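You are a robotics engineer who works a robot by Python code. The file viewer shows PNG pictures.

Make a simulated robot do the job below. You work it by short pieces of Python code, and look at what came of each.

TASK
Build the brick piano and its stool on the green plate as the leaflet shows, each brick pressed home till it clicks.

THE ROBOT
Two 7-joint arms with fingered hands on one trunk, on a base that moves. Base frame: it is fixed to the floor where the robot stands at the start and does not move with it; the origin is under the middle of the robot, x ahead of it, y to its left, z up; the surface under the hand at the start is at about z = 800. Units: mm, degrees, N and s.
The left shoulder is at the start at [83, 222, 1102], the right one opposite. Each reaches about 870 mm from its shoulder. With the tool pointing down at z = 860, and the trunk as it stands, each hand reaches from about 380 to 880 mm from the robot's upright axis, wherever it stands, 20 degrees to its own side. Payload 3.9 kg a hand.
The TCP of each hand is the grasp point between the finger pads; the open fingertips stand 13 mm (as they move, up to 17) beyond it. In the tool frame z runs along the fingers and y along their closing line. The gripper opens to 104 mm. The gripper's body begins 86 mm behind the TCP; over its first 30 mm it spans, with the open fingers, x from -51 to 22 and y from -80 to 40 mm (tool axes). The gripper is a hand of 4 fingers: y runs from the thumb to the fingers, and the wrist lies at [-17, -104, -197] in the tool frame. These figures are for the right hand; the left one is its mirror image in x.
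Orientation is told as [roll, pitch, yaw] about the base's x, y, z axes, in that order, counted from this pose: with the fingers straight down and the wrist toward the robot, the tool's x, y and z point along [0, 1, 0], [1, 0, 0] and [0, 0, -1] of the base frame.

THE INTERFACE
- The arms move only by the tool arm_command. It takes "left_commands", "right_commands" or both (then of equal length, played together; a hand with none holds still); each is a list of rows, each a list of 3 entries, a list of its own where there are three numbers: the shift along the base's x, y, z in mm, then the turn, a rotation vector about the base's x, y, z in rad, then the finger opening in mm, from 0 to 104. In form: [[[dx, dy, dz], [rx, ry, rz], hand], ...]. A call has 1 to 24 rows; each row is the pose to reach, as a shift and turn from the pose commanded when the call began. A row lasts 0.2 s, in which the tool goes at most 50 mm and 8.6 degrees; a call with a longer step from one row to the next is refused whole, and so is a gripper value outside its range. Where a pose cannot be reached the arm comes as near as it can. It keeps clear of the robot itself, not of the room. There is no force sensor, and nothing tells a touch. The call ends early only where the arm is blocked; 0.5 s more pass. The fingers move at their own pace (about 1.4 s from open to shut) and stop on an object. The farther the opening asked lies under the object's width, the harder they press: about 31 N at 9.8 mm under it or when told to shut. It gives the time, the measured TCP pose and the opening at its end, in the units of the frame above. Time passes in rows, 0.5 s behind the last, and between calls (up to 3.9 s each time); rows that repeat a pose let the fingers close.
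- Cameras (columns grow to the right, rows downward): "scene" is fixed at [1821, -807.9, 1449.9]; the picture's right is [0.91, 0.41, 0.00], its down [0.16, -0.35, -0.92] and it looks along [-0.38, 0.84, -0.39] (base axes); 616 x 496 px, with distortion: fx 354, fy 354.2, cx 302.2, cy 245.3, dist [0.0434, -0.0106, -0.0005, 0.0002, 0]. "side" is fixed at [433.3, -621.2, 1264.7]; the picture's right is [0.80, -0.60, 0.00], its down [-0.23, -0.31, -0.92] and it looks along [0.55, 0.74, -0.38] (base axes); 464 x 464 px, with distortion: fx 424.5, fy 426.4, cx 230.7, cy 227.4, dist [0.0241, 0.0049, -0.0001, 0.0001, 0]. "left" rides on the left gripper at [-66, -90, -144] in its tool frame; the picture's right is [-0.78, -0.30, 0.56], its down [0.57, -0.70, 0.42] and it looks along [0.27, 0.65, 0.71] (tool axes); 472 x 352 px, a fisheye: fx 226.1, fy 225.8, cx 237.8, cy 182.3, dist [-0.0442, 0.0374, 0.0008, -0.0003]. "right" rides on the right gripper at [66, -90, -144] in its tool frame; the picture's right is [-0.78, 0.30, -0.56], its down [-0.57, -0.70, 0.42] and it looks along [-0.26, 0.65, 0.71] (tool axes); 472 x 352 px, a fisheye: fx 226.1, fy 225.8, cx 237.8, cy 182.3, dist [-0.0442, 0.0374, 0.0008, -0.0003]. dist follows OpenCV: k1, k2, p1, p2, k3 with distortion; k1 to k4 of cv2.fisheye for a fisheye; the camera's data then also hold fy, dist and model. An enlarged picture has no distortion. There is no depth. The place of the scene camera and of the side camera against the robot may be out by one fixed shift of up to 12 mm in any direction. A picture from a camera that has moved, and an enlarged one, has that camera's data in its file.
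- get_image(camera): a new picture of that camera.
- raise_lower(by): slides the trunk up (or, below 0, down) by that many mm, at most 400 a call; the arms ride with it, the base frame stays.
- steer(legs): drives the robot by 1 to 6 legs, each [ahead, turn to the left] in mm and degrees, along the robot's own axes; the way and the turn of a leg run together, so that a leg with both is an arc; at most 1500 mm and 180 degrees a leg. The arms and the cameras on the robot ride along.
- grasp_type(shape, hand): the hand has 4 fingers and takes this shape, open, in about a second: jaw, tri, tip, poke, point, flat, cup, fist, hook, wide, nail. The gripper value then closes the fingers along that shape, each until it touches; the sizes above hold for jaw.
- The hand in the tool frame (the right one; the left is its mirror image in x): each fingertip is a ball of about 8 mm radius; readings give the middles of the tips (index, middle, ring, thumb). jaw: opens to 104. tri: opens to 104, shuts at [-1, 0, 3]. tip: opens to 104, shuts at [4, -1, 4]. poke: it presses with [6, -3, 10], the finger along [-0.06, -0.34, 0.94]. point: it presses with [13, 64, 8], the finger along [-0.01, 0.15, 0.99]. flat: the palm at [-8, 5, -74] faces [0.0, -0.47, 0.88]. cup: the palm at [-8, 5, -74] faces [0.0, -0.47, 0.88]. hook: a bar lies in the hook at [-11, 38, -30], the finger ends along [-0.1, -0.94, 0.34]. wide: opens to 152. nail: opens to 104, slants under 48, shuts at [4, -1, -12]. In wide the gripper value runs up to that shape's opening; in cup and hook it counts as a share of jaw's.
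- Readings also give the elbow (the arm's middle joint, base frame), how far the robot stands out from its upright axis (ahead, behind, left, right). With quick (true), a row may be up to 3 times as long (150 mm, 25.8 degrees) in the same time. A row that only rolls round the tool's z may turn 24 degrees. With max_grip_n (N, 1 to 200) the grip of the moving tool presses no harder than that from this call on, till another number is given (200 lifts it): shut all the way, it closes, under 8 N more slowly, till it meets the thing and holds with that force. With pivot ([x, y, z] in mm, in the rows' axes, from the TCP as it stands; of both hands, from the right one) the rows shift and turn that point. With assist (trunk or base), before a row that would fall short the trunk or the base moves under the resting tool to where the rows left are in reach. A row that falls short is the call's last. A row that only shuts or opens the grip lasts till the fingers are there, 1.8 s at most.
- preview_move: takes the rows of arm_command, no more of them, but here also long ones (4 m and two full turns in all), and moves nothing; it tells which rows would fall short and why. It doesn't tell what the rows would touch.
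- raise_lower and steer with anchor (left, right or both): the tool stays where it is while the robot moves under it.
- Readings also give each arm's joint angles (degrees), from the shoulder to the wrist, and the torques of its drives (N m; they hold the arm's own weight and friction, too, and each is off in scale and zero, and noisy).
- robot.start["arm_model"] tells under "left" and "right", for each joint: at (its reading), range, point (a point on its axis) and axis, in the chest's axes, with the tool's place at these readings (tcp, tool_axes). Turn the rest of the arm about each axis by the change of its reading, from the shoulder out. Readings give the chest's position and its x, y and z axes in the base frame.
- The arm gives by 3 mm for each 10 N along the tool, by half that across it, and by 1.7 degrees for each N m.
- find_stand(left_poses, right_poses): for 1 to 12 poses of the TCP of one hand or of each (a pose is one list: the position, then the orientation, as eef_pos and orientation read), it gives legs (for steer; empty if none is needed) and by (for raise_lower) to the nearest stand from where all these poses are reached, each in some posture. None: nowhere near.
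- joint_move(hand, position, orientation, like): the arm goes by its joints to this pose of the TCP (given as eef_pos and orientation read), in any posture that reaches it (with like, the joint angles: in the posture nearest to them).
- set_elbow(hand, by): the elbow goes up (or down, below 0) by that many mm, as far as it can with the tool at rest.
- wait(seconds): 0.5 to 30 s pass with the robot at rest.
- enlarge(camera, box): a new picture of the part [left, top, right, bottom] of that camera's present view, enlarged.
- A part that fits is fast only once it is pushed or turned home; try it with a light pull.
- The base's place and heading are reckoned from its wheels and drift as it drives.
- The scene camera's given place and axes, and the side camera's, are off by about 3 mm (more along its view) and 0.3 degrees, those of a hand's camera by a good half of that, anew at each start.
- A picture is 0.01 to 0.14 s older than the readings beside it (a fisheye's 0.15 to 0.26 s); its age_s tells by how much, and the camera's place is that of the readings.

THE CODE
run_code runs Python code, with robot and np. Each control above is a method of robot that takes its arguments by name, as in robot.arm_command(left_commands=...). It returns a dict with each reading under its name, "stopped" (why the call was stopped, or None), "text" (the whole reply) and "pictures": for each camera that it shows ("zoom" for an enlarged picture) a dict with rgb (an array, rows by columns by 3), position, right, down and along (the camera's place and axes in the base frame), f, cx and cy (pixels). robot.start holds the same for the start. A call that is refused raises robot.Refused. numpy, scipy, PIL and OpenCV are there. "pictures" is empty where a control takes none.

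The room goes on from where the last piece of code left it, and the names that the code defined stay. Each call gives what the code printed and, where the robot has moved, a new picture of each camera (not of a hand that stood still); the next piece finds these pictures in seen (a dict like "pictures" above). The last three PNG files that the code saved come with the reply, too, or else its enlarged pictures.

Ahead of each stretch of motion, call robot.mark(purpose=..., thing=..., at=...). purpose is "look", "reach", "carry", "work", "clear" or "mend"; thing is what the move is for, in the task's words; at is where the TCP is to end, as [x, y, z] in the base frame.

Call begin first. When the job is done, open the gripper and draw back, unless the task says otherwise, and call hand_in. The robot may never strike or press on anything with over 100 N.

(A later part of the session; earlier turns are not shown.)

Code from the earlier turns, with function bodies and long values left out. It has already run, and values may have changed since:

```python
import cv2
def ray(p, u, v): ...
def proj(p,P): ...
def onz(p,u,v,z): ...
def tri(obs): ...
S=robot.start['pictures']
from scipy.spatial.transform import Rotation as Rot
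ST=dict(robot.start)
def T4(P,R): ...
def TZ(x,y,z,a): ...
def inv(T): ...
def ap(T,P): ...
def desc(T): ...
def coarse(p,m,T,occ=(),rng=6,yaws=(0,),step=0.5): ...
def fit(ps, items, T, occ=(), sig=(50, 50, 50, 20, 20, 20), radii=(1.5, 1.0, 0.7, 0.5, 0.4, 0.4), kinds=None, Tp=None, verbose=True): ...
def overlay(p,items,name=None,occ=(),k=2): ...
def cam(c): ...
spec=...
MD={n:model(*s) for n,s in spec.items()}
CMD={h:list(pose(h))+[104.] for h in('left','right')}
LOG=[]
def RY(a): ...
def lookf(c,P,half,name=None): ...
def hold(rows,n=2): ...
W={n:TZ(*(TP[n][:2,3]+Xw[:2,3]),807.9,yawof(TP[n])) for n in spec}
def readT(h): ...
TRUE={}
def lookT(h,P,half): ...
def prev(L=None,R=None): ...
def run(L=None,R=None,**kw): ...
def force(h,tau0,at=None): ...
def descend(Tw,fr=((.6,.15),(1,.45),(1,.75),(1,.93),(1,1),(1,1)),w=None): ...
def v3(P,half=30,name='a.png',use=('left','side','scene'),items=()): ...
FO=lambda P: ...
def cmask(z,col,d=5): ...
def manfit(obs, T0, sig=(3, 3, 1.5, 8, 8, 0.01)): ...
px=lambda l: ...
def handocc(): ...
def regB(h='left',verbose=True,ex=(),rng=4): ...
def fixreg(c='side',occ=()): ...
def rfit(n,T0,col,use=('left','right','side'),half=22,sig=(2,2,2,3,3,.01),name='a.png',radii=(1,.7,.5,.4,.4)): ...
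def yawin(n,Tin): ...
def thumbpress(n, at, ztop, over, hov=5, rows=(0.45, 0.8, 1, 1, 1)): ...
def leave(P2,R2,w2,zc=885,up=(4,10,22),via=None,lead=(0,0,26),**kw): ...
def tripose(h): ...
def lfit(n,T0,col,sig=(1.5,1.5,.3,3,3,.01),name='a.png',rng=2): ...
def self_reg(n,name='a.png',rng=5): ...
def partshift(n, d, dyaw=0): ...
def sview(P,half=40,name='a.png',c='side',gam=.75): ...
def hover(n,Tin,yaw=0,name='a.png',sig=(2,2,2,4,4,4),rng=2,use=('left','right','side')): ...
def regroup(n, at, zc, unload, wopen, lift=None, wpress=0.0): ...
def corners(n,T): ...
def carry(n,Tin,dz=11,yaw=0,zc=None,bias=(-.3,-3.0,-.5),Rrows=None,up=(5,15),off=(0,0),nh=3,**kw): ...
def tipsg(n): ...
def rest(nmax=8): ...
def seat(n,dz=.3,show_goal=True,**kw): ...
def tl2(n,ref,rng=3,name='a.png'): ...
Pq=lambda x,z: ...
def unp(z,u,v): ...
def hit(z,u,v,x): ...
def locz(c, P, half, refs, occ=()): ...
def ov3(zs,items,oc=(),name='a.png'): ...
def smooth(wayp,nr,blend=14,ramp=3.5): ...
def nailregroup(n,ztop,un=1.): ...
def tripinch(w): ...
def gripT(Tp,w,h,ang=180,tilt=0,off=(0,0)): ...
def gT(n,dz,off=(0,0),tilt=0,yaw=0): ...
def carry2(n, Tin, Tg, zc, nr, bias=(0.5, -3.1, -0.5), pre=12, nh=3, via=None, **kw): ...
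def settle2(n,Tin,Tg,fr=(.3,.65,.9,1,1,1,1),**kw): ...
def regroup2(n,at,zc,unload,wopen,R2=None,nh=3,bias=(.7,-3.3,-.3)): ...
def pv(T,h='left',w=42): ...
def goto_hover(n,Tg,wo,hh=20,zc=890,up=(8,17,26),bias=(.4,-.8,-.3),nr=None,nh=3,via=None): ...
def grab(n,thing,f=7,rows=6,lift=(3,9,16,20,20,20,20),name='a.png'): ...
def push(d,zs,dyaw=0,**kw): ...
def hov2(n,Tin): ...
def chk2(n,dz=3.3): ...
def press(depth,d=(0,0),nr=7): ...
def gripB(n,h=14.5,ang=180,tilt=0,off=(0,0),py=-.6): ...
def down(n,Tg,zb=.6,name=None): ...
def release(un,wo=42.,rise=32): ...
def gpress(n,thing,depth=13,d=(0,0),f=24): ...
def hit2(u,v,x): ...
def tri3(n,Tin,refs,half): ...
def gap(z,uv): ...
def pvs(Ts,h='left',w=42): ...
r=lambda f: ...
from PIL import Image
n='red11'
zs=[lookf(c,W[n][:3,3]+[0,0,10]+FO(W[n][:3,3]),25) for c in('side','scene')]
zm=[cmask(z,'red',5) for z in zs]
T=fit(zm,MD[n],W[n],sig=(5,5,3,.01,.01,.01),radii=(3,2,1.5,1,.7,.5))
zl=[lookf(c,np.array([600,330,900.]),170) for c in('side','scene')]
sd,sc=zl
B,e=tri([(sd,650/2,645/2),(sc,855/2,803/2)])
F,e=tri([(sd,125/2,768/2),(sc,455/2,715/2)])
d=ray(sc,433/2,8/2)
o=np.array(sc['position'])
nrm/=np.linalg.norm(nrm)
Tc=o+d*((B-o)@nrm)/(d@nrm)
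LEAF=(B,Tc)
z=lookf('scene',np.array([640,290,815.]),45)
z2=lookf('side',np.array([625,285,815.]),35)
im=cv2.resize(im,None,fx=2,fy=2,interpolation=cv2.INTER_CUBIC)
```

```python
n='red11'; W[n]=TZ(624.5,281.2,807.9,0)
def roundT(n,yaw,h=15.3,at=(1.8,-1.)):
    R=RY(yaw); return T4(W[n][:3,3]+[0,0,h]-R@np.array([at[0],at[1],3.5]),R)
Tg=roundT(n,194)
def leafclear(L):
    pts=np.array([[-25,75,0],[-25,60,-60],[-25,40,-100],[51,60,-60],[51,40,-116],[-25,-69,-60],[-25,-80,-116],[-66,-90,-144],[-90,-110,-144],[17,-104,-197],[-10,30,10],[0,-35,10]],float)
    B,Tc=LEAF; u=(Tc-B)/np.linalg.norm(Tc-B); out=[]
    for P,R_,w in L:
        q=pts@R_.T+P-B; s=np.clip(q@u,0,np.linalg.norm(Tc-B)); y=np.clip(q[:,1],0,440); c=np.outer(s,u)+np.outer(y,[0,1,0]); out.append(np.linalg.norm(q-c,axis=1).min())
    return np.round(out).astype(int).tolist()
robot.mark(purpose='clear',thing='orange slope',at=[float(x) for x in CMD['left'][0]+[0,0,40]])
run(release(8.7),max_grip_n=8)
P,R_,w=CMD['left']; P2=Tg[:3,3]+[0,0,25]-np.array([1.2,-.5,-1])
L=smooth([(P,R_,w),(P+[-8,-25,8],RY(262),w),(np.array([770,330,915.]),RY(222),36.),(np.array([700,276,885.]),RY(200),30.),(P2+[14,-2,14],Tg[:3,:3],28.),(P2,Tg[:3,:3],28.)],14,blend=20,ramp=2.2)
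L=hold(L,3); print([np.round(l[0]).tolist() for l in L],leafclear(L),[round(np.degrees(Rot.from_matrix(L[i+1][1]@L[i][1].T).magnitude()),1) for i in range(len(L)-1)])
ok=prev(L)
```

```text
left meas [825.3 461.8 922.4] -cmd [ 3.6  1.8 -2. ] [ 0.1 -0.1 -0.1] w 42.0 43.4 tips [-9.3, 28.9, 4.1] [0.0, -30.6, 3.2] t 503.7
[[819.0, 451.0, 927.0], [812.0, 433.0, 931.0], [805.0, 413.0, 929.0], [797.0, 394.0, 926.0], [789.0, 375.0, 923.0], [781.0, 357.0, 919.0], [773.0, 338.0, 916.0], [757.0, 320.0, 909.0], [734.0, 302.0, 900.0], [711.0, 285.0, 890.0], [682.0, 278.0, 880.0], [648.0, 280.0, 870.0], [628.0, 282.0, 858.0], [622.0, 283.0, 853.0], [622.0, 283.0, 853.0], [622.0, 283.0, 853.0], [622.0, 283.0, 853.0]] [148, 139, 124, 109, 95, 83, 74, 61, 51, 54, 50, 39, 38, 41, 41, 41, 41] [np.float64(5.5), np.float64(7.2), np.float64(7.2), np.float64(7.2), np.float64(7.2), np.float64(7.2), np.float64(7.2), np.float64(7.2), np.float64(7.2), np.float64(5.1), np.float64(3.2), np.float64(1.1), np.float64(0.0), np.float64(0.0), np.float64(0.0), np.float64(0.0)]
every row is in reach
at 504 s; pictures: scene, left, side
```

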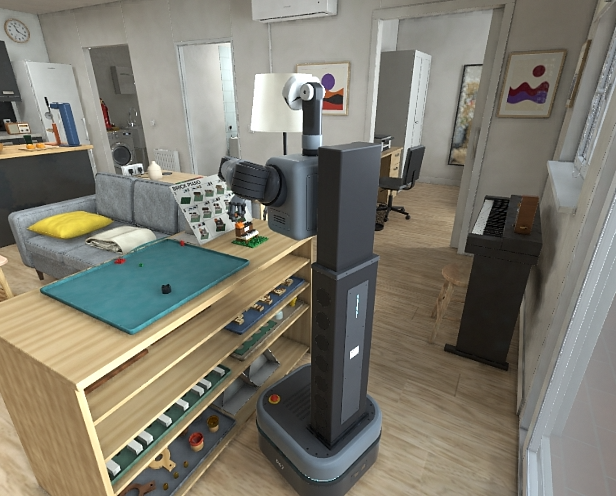

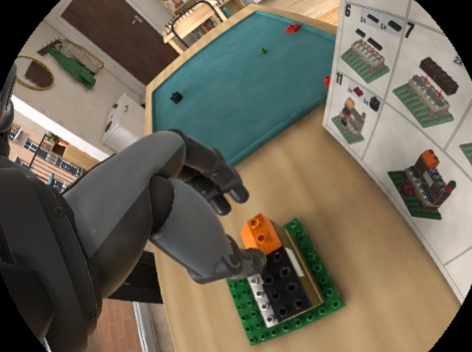

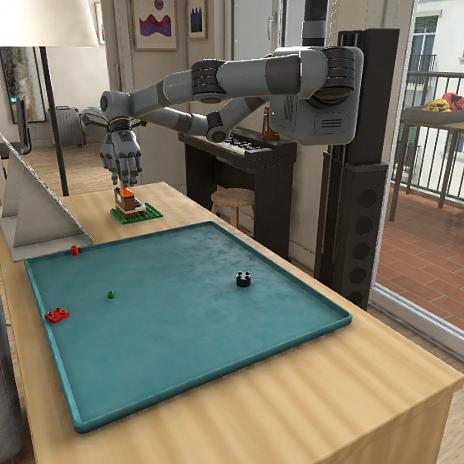

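```python
robot.mark(purpose='reach',thing='red round brick',at=[float(x) for x in Tg[:3,3]])
run(L)
for c in('side','scene'): S[c]=cam(c)
TRUE['left']=readT('left')
zs=v3(W[n][:3,3]+[0,0,18],45,name='b.png',items=[(MD[n],W[n])])
```

```text
left meas [625.3 285.  851.5] -cmd [ 3.4  1.8 -1.2] [-0.2  0.1  0. ] w 28.0 28.2 tips [-8.7, 21.5, 4.3] [0.2, -23.1, 2.6] t 507.2
at 507 s; pictures: scene, left, side, b.png
```

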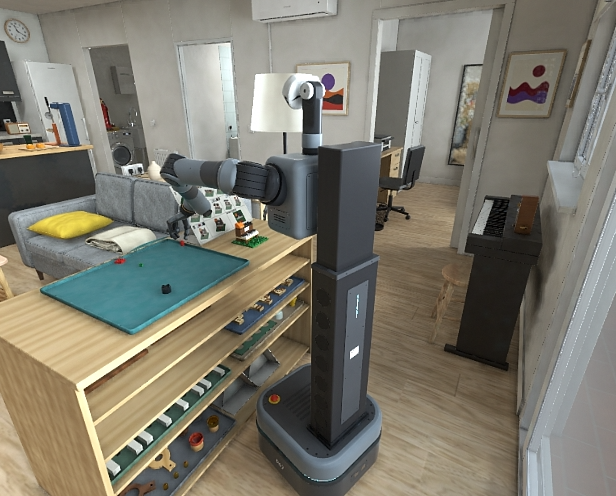

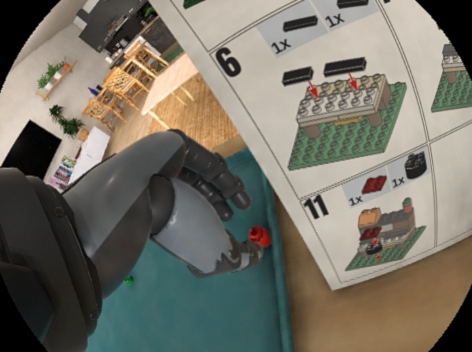

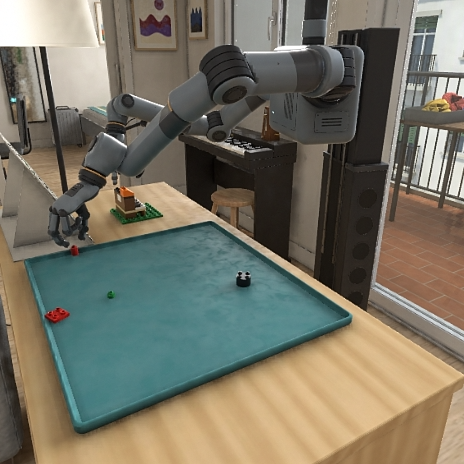

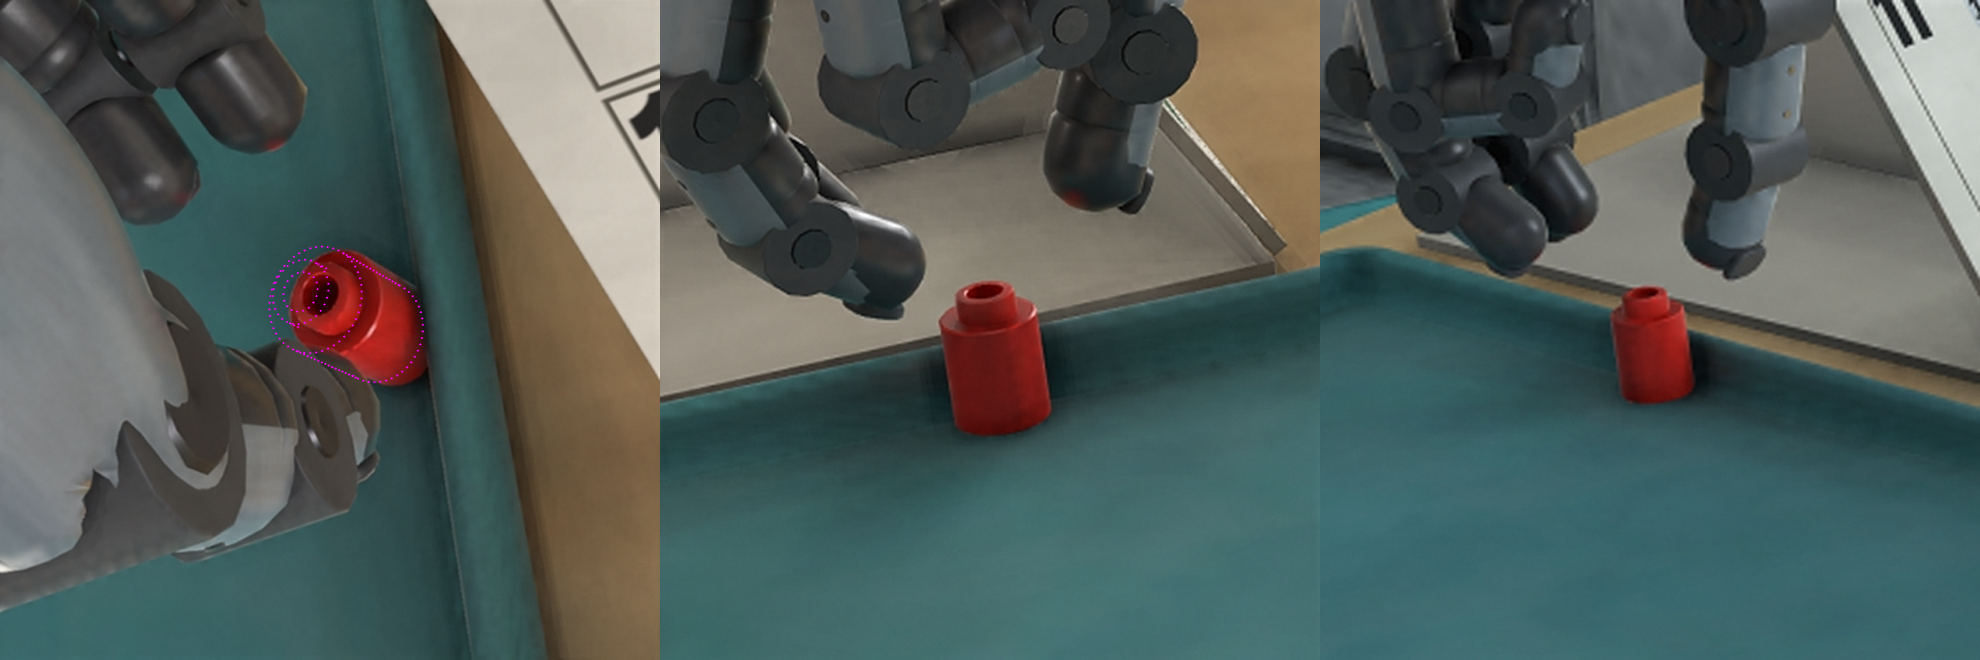

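```python
def ballview(n,Tn,name='b.png',half=34):
    Tt=TRUE['left']; tp=ap(Tt,np.array(ST['left_fingertips'])[[0,1,3]]); c=(tp.mean(0)+Tn[:3,3])/2; ims=[]
    for cn in('side','scene'):
        z0=lookf(cn,c+FO(c),half); zm=cmask(z0,{'red11':'red','green':'green','red22':'red'}.get(n,'red'),5)
        T1=coarse(zm,MD[n],Tn,rng=4,step=.5); T1=fit(zm,MD[n],T1,sig=(3,3,.05,.01,.01,.01),radii=(1.5,1,.7,.5),verbose=False); d=T1[:3,3]-Tn[:3,3]; print(cn,'offset',d.round(1))
        im=np.array(overlay(z0,[(MD[n],T1)])); k=im.shape[1]/z0['rgb'].shape[1]
        for p in tp+d:
            u=proj(z0,p)[0]; r_=8*z0['f']/np.linalg.norm(p-z0['position']); cv2.circle(im,(int((u[0]+.5)*k),int((u[1]+.5)*k)),int(r_*k),(0,255,0),1,cv2.LINE_AA)
        s=min(im.shape[:2]); im=im[:,(im.shape[1]-s)//2:][:,:s]; ims.append(cv2.resize(im,(900,900),interpolation=cv2.INTER_AREA))
    Image.fromarray(np.hstack(ims)).save(name)
def roundreg(n,col,sig=(3,3,.3,.01,.01,.01),rng=4):
    T=lfit(n,W[n],col,sig=sig,rng=rng); d=W[n][:3,3]-T[:3,3]; TRUE['left']=TZ(*d,0)@TRUE['left']
    print('true-cmd',(TRUE['left'][:3,3]-CMD['left'][0]).round(1),'true-read',(TRUE['left'][:3,3]-np.array(ST['left_eef_pos'])).round(1),'tips',(ap(TRUE['left'],np.array(ST['left_fingertips'])[[0,1,3]])-W[n][:3,3]).round(1).tolist())
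roundreg(n,'red'); ballview(n,W[n])
```

```text
fit n 101/111 med|r| 0.66 px sd [0.13 0.15 0.28 0.01 0.01 0.01]
[625.98 284.47 807.88  -0.    -0.     0.  ] in tool [-1.1 -0.4 43. ]
true-cmd [ 2.6 -3.  -1.8] true-read [-0.8 -4.8 -0.6] tips [[-23.0, 2.2, 38.8], [-19.3, -17.1, 39.1], [22.5, 4.4, 40.3]]
side offset [0.6 2.  0. ]
scene offset [-2.8  2.  -0. ]
at 507 s; pictures: a.png, b.png
```

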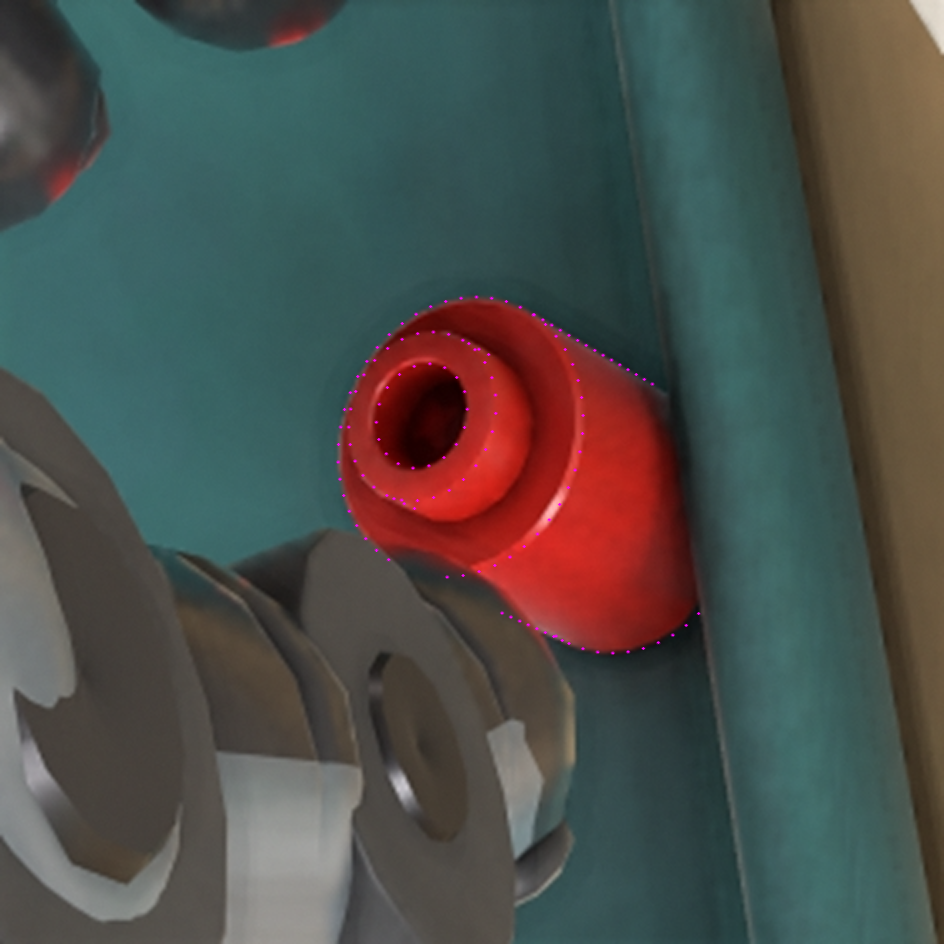

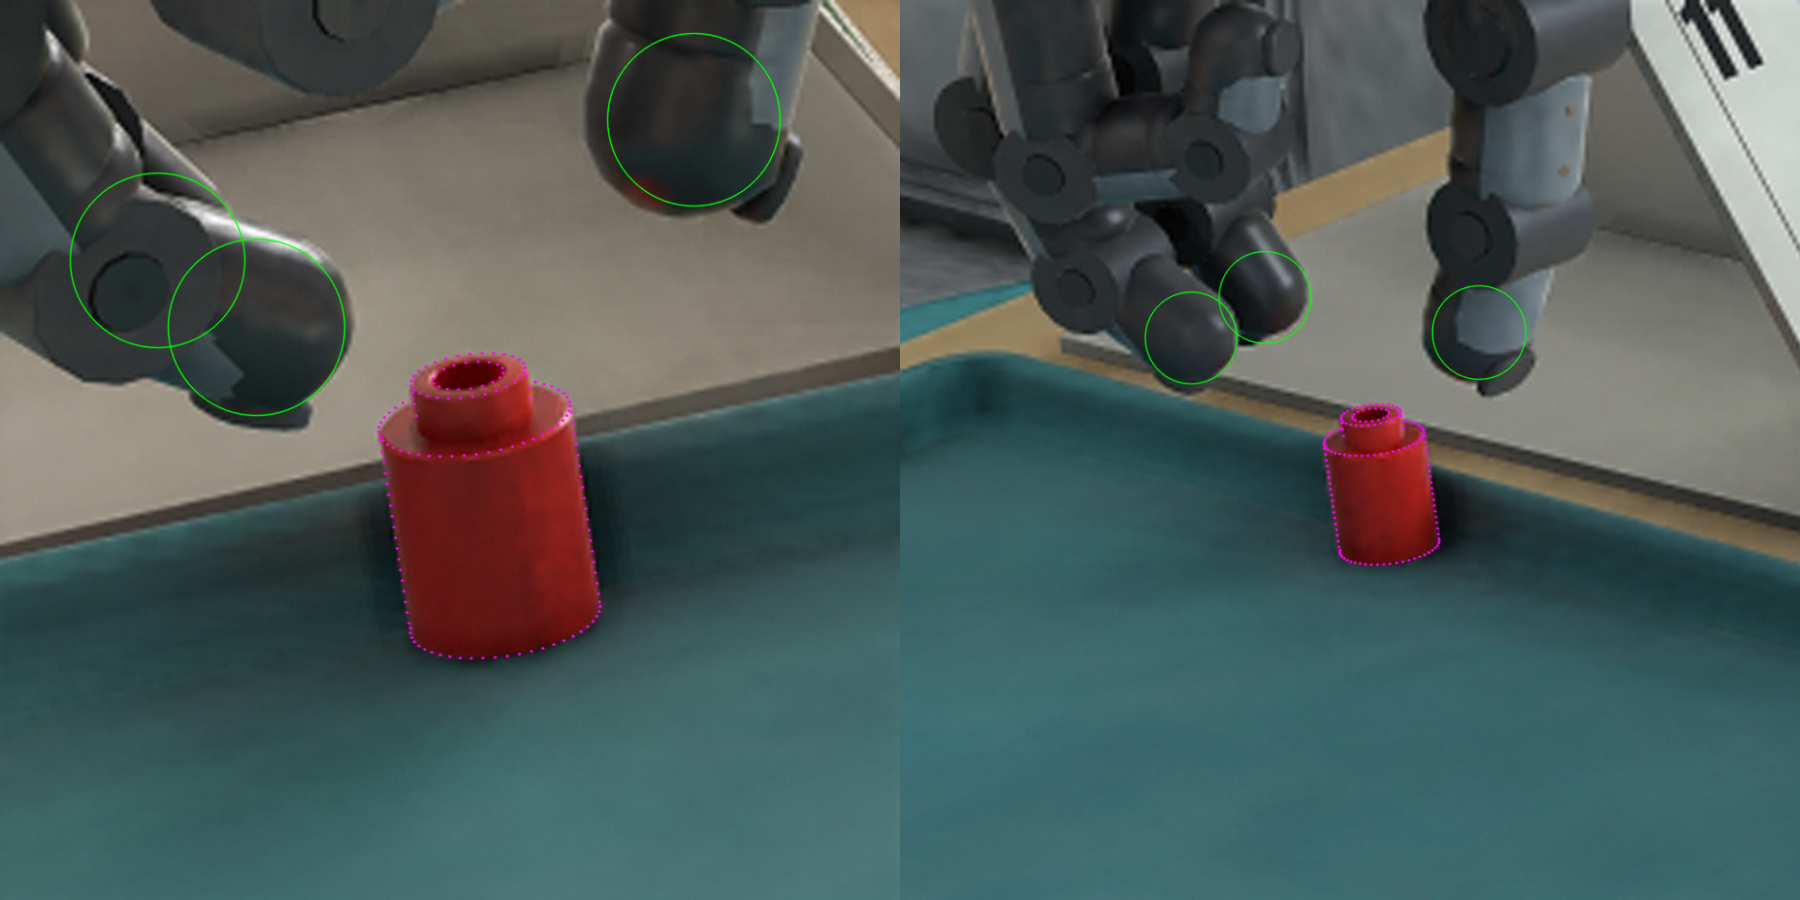

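```python
L=descend(Tg,fr=((.7,.15),(1,.5),(1,.82),(1,1),(1,1),(1,1),(1,1)))
L=[(p+[0,0,.2*min(1,(i+1)/4)],r,w) for i,(p,r,w) in enumerate(L)]
assert prev(L); run(L)
for c in('side','scene'): S[c]=cam(c)
TRUE['left']=TZ(.7,-1.5,0,0)@readT('left'); roundreg(n,'red',rng=3); ballview(n,W[n])
```

```text
step [ -1.4   2.5 -24.2]
every row is in reach
left meas [622.9 287.4 831.2] -cmd [2.4 1.7 2.5] [-0.1 -0.1  0.1] w 28.0 29.0 tips [-8.7, 21.5, 4.3] [0.2, -23.1, 2.6] t 508.7
  fit n 96/99 med|r| 0.78 px sd [0.14 0.17 0.27 0.01 0.01 0.01]
[625.78 283.71 808.02   0.     0.    -0.  ] in tool [ 1.1 -1.1 22.6]
true-cmd [ 2.6 -3.8  1.8] true-read [ 0.1 -5.5 -0.7] tips [[-24.4, 3.9, 18.2], [-20.7, -15.5, 18.4], [21.0, 6.1, 20.1]]
side offset [0.6 2.1 0. ]
scene offset [-2.8  1.7  0. ]
at 509 s; pictures: scene, left, side, a.png, b.png
```

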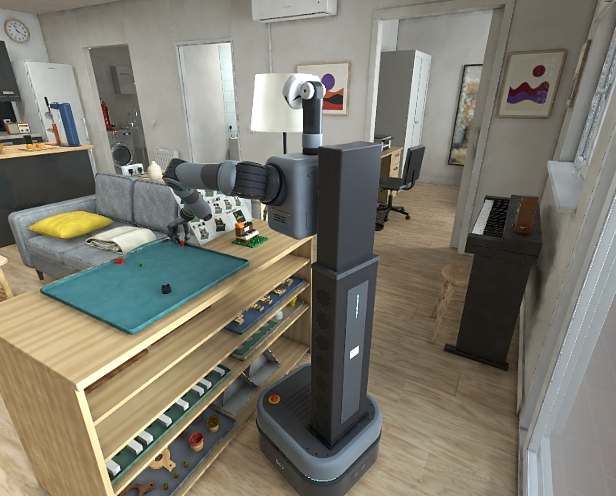

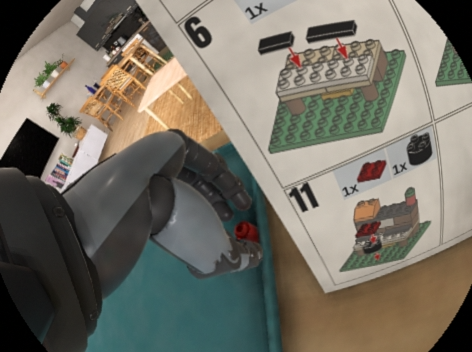

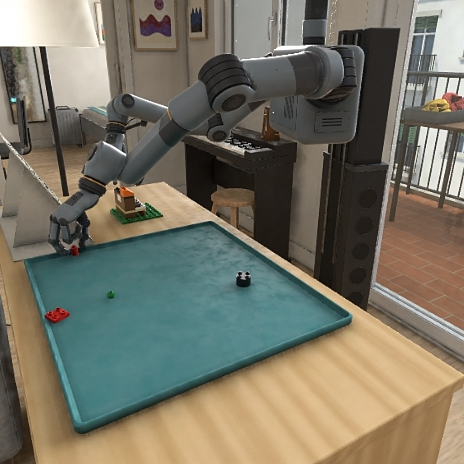

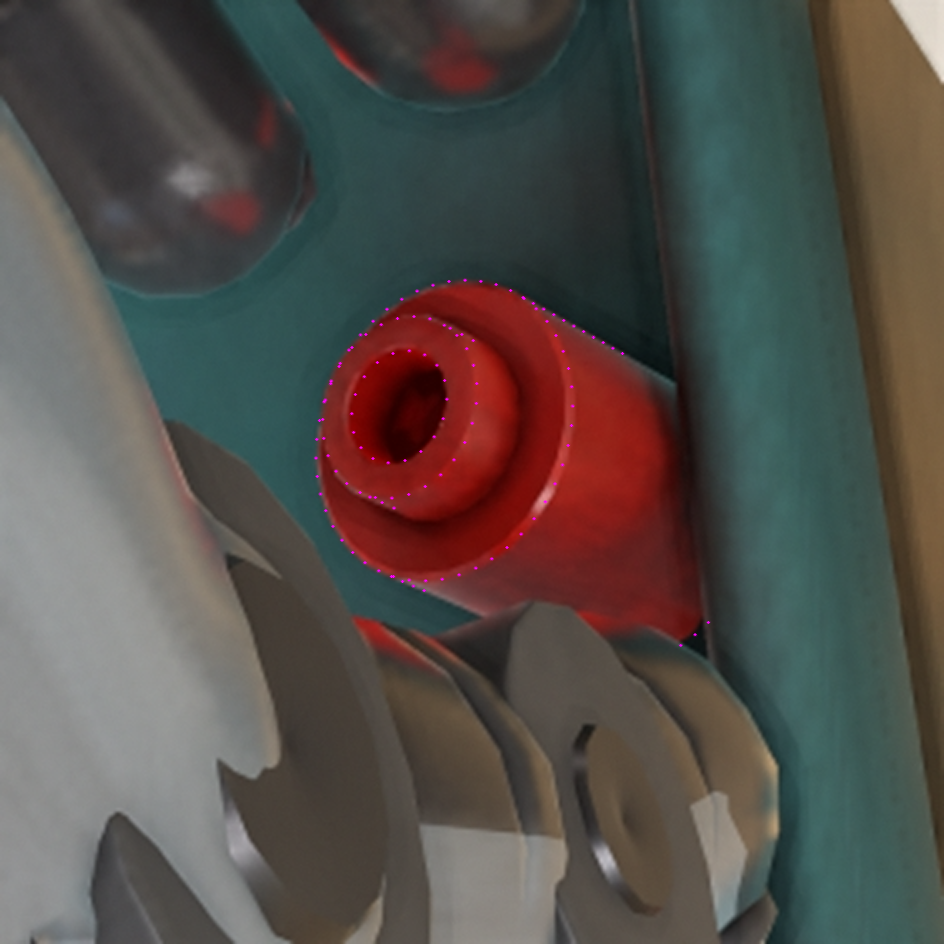

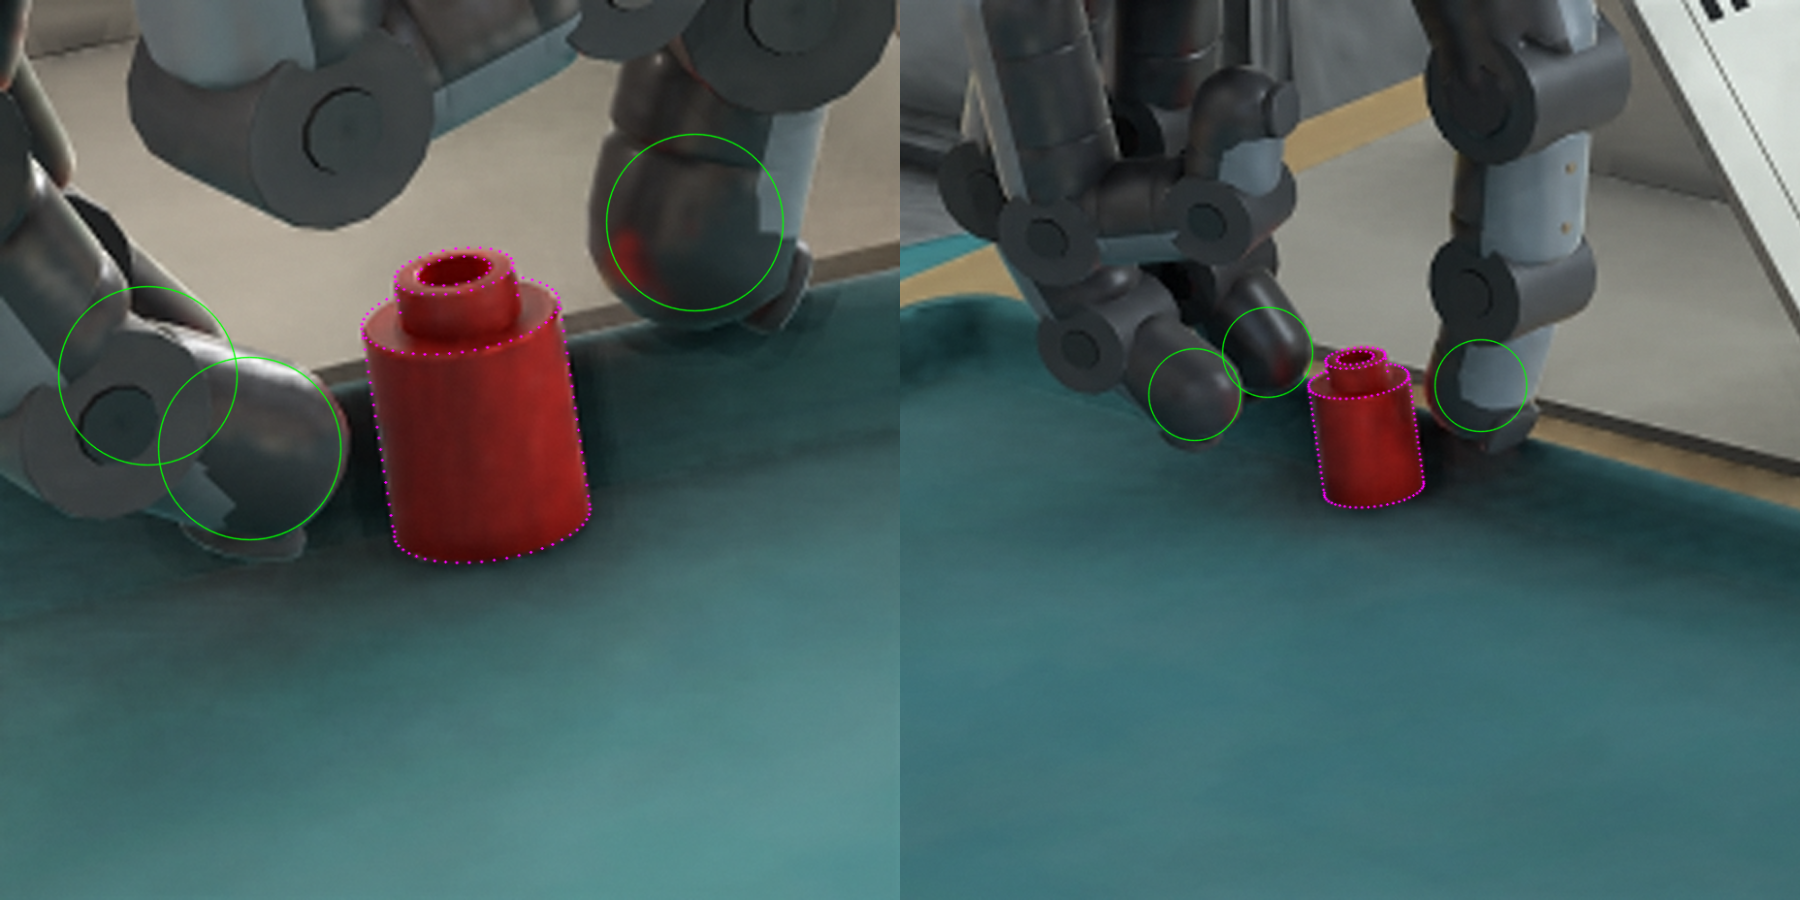

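```python
for l in LOG[-4:]:
    d=l[-1]; print(l[0],l[1].round(1),d['left_eef_pos'],d['left_joint torques'],d['left_joint angles'],d['chest position'],d['left_fingertips'])
print(force('left',np.array(LOG[-2][-1]['left_joint torques'])))
z=sview(np.array([645,287,820.]),18,'a.png'); z=sview(np.array([645,287,820.]),22,'b.png',c='scene')
z=lookT('left',np.array([645,288,820.]),25); Image.fromarray(cv2.resize(z['rgb'],None,fx=2,fy=2,interpolation=cv2.INTER_CUBIC)).save('c.png')
```

```text
left [821.7 460.  883.7] [823.1, 461.6, 893.0] [7.27, 2.38, 2.64, 0.09, 0.89, 1.36, -0.18] [90.0, -3.2, -92.8, 40.2, 91.7, -106.8, 166.9] [1366.3, 224.0, 1193.6] [[-8.5, 19.6, 2.7], [10.7, 20.0, 2.7], [30.1, -4.3, -64.3], [0.9, -21.9, 1.8]]
left [821.7 460.  924.4] [825.3, 461.8, 922.4] [17.79, 4.92, 5.16, -1.78, -0.96, -0.7, -0.02] [92.8, 0.9, -91.4, 46.6, 94.1, -108.8, 169.3] [1363.0, 226.3, 1197.5] [[-9.3, 28.9, 4.1], [10.6, 29.9, 3.1], [29.9, -6.8, -53.9], [0.0, -30.6, 3.2]]
left [621.9 283.2 852.7] [625.3, 285.0, 851.5] [19.34, 5.99, 6.94, -2.17, -1.11, -0.17, 0.09] [87.2, 40.7, -114.9, 77.6, 59.0, -54.4, 109.9] [1363.3, 225.0, 1201.3] [[-8.7, 21.5, 4.3], [11.0, 22.6, 4.0], [29.9, -6.8, -53.9], [0.2, -23.1, 2.6]]
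left [620.5 285.7 828.7] [622.9, 287.4, 831.2] [16.24, 4.62, 5.52, -1.74, -0.52, 0.11, -0.05] [84.6, 38.4, -114.6, 73.7, 58.6, -52.8, 109.5] [1363.6, 225.9, 1200.4] [[-8.7, 21.5, 4.3], [11.0, 22.6, 4.0], [29.9, -6.8, -53.9], [0.2, -23.1, 2.6]]
[ 3.3 -1.8  7.5]
at 509 s; pictures: a.png, b.png, c.png
```

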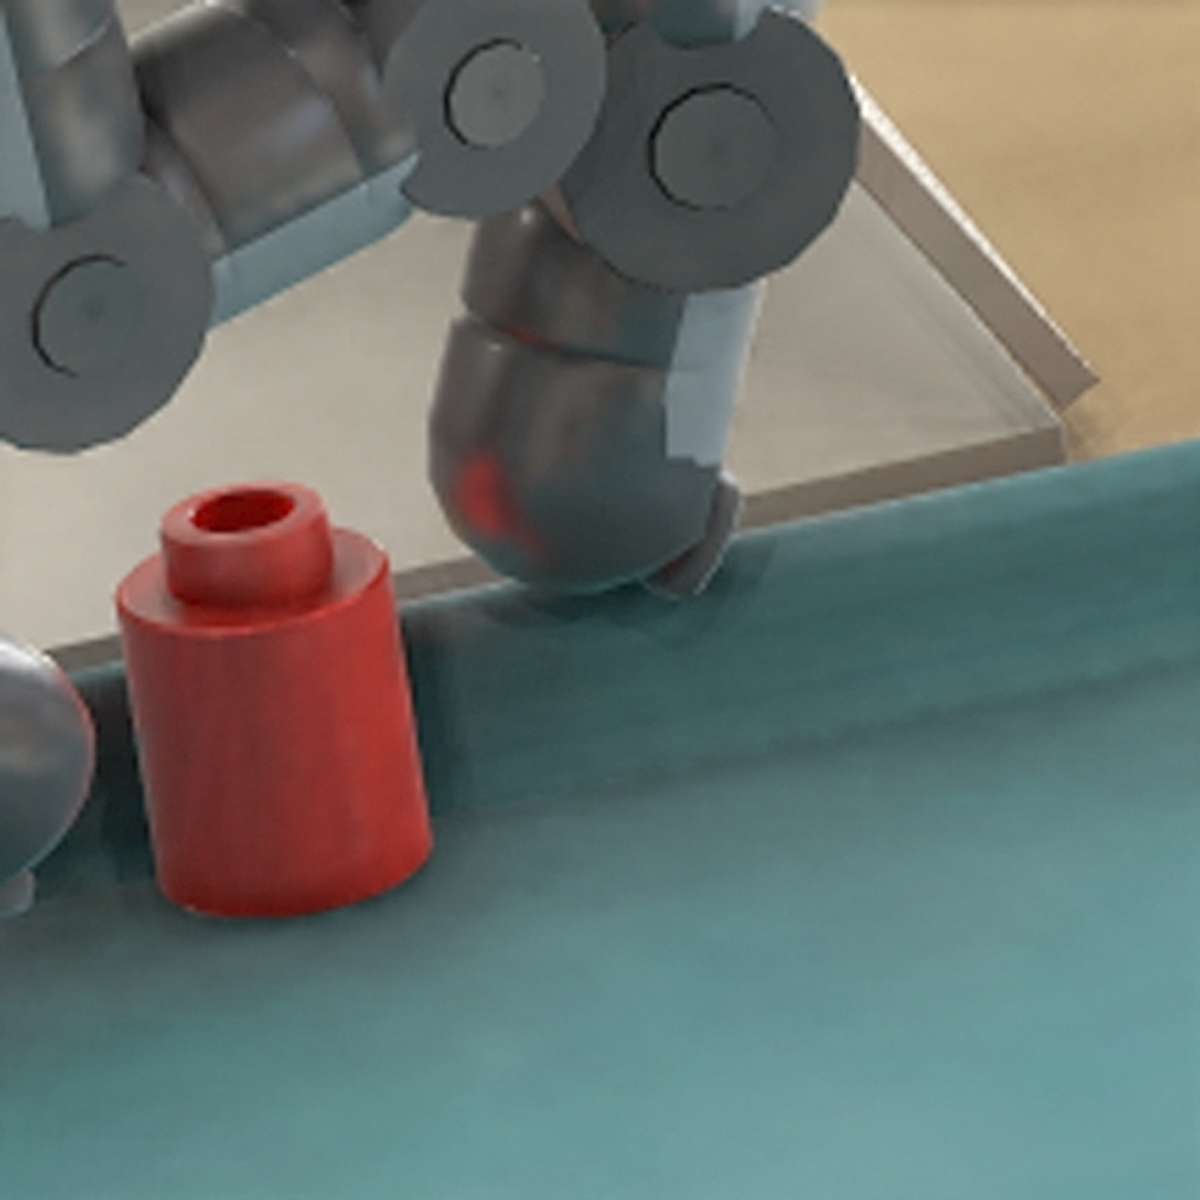

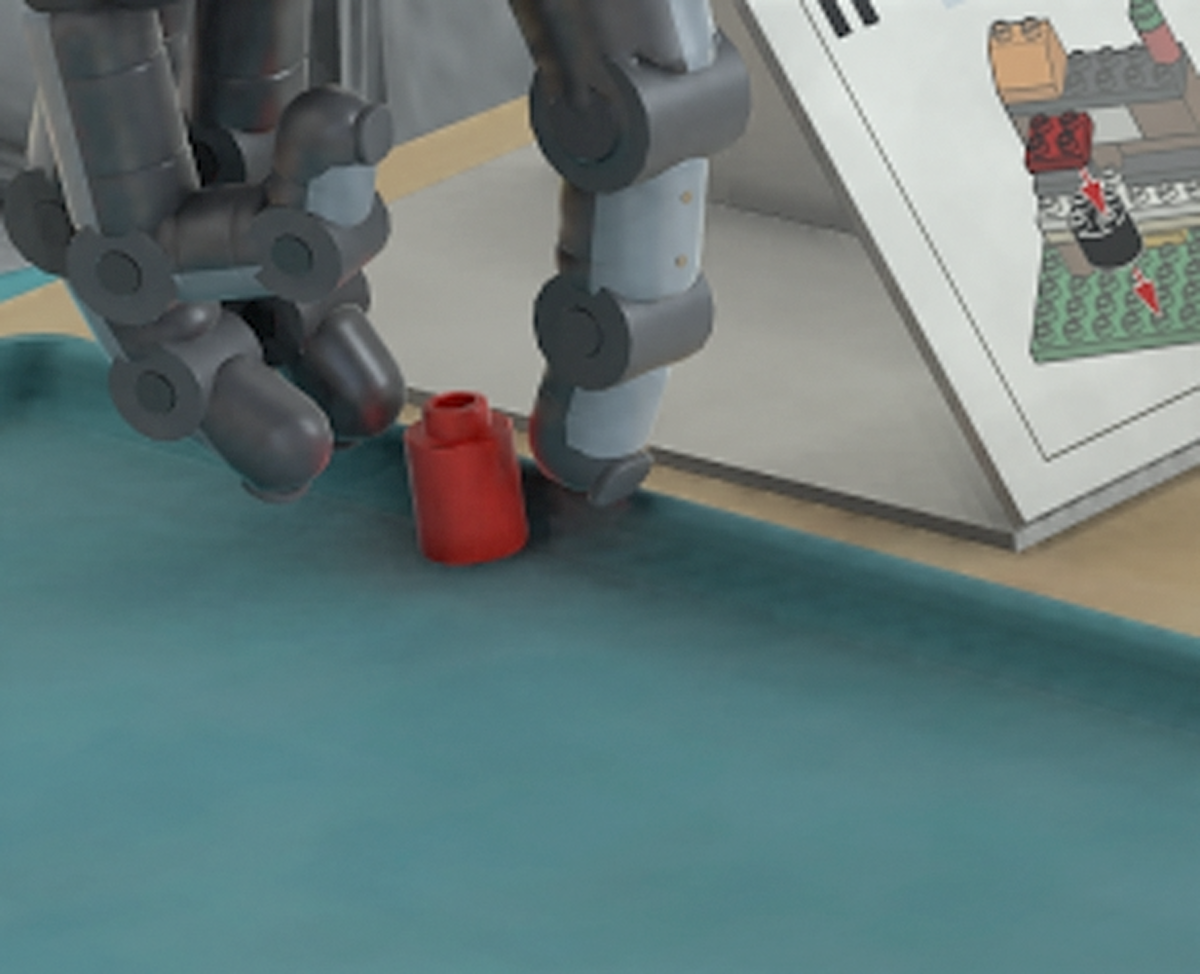

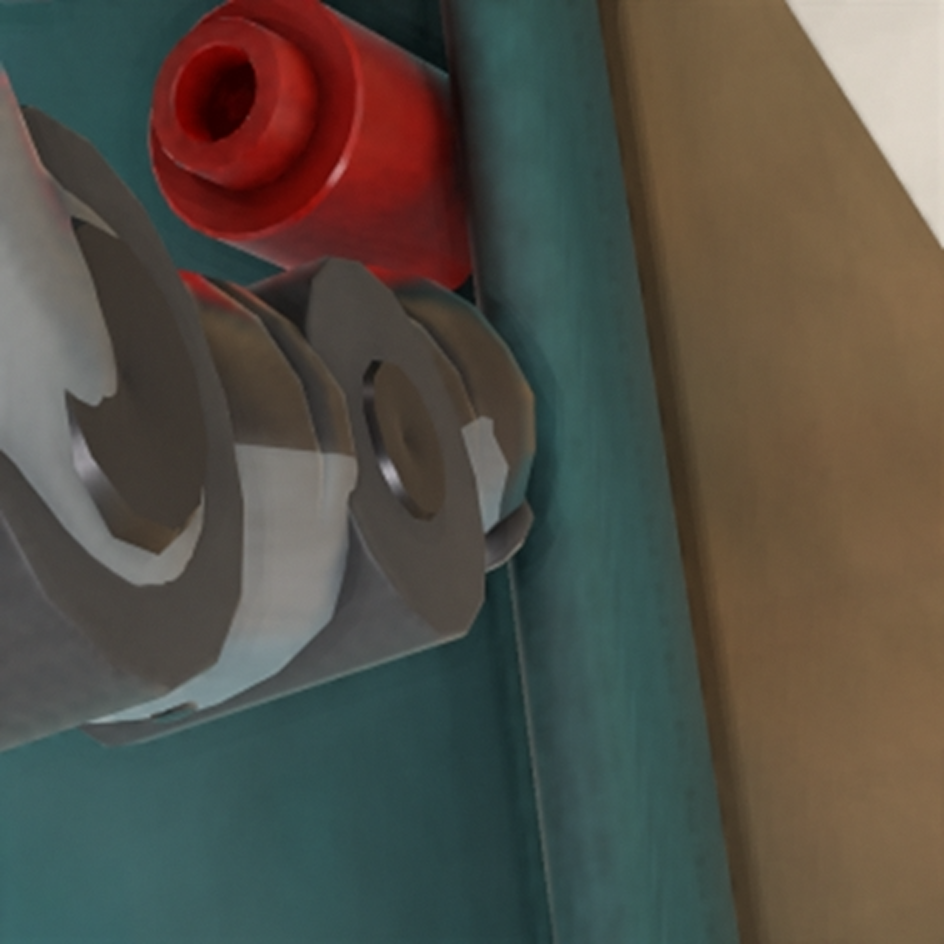

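```python
P,R_,w=CMD['left']; tau0=np.array(LOG[-2][-1]['left_joint torques'])
b=TRUE['left']@inv(readT('left'))
run([(P+[0,0,1.5],R_,w),(P+[0,0,2.8],R_,0.)]+[(P+[0,0,3.0],R_,0.)]*6,max_grip_n=4); print(force('left',tau0),ST['left_fingertips'])
TRUE['left']=b@readT('left')
for c in('side','scene'): S[c]=cam(c)
print('tips',(ap(TRUE['left'],np.array(ST['left_fingertips'])[[0,1,3]])-W[n][:3,3]).round(1).tolist())
zs=v3(W[n][:3,3]+[0,0,14],24,name='b.png',items=[(MD[n],W[n])])
```

```text
left meas [622.6 287.2 831.7] -cmd [2.1 1.5 0. ] [-0.1 -0.   0.1] w 0.0 5.9 tips [-8.3, 10.6, 3.4] [0.4, -13.3, 3.7] t 510.5
[ 2.8 -0.6  3.7] [[-8.3, 10.6, 3.4], [10.7, 9.9, 4.3], [29.9, -7.0, -57.5], [0.4, -13.3, 3.7]]
tips [[-14.1, 6.0, 19.7], [-8.8, -12.3, 18.7], [11.2, 3.4, 19.4]]
at 511 s; pictures: scene, left, side, b.png
```

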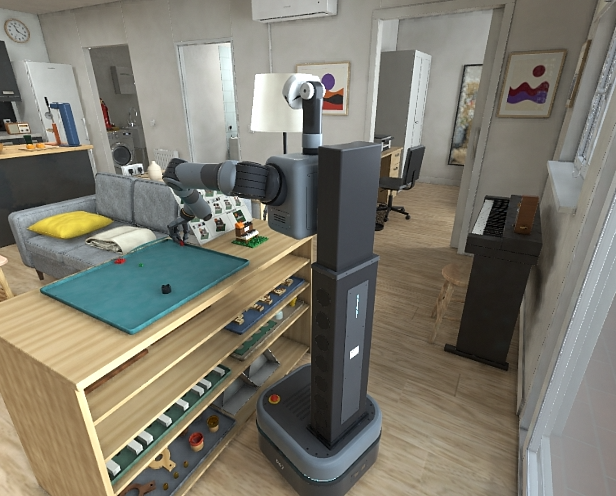

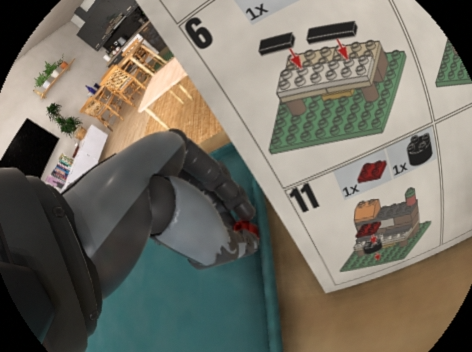

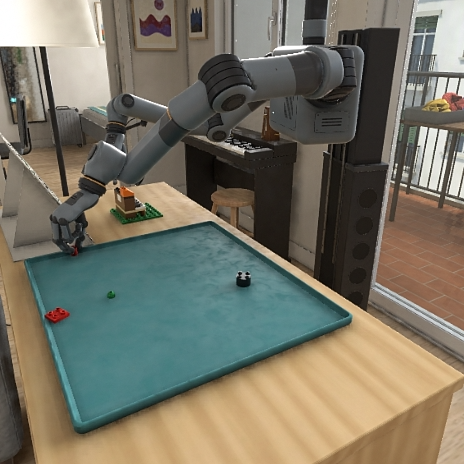

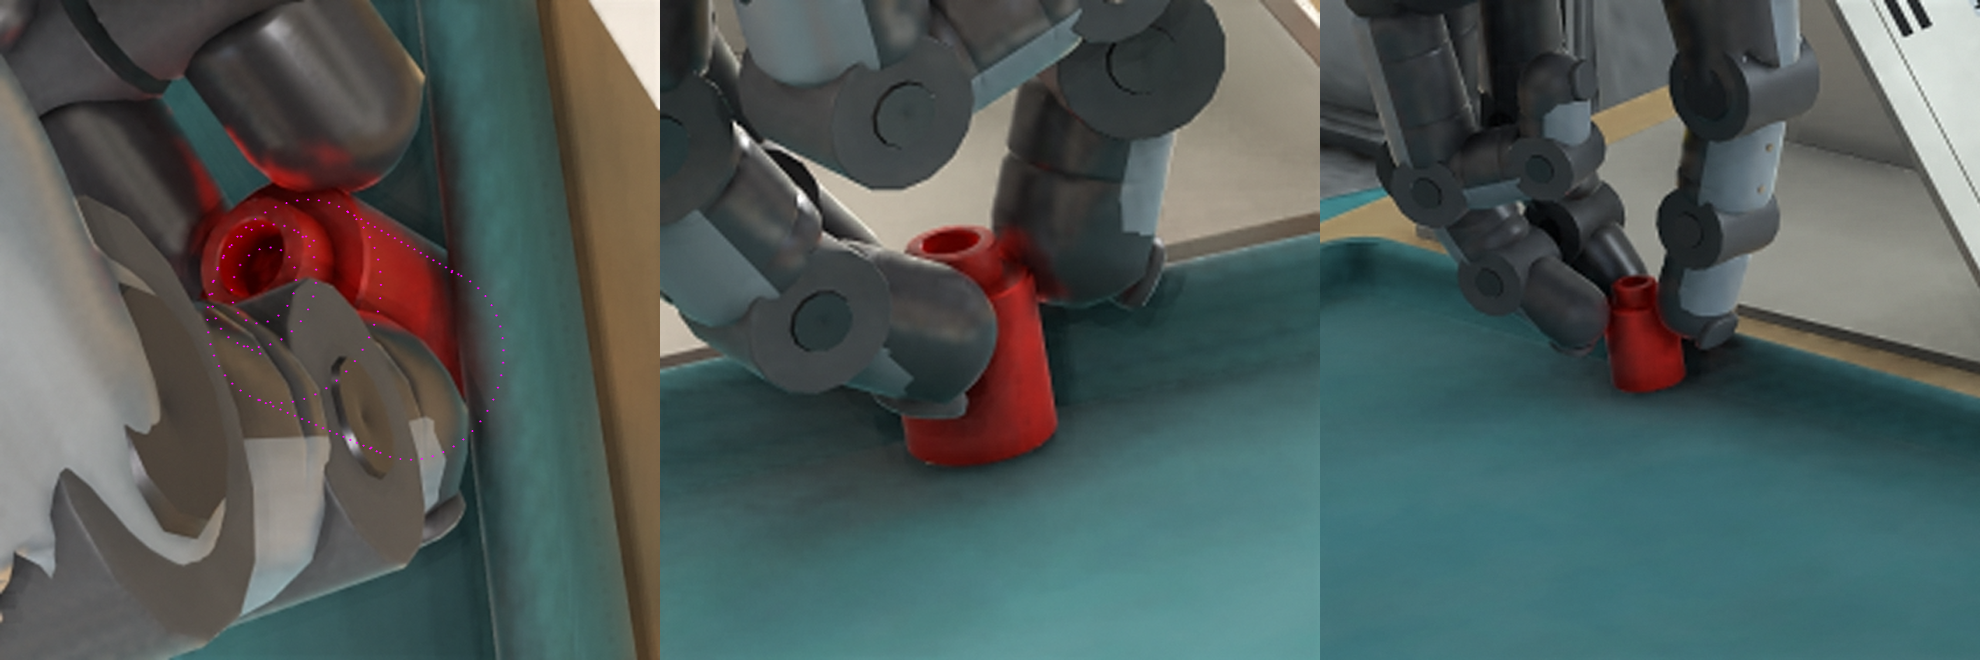

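```python
P,R_,w=CMD['left']; b=TRUE['left']@inv(readT('left'))
robot.mark(purpose='reach',thing='red round brick',at=[float(x) for x in Tg[:3,3]+[0,-13,0]])
L=[(P+d,R_,w_) for d,w_ in [([0,0,1.8],0.),([0,-2,3.3],0.),([0,-7,3.5],0.),([0,-11.5,3],0.),([0,-13,1.5],0.),([0,-13,.6],0.),([0,-13,.6],0.),([0,-13,.6],18.),([0,-13,-1],18.),([0,-13,-3],18.),([0,-13,-3.4],18.),([0,-13,-3.4],18.),([0,-13,-3.4],18.)]]
assert prev(L); run(L); print(ST['left_fingertips'])
for c in('side','scene'): S[c]=cam(c)
TRUE['left']=b@readT('left'); T=lfit(n,TZ(0,-13,0,0)@W[n],'red',sig=(3,3,.3,.01,.01,.01),rng=4); W[n]=TZ(T[0,3],T[1,3],807.9,0)
print('tips',(ap(TRUE['left'],np.array(ST['left_fingertips'])[[0,1,3]])-W[n][:3,3]).round(1).tolist()); ballview(n,W[n])
```

```text
every row is in reach
left meas [621.9 273.7 827. ] -cmd [ 1.4  1.  -1.3] [-0.2  0.1  0.1] w 18.0 15.6 tips [-7.7, 17.0, 3.9] [0.2, -18.5, 2.9] t 514.0
[[-7.7, 17.0, 3.9], [10.1, 16.6, 3.8], [29.5, -7.0, -53.9], [0.2, -18.5, 2.9]]
  fit n 93/101 med|r| 0.62 px sd [0.14 0.16 0.26 0.01 0.01 0.01]
[620.16 267.13 807.87  -0.     0.     0.  ] in tool [ 0.6  2.1 18.4]
tips [[-16.5, 4.4, 14.5], [-11.8, -12.8, 14.6], [19.9, 5.4, 15.5]]
side offset [2.8 2.6 0. ]
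scene offset [-0.3  2.5 -0. ]
at 514 s; pictures: scene, left, side, a.png, b.png
```

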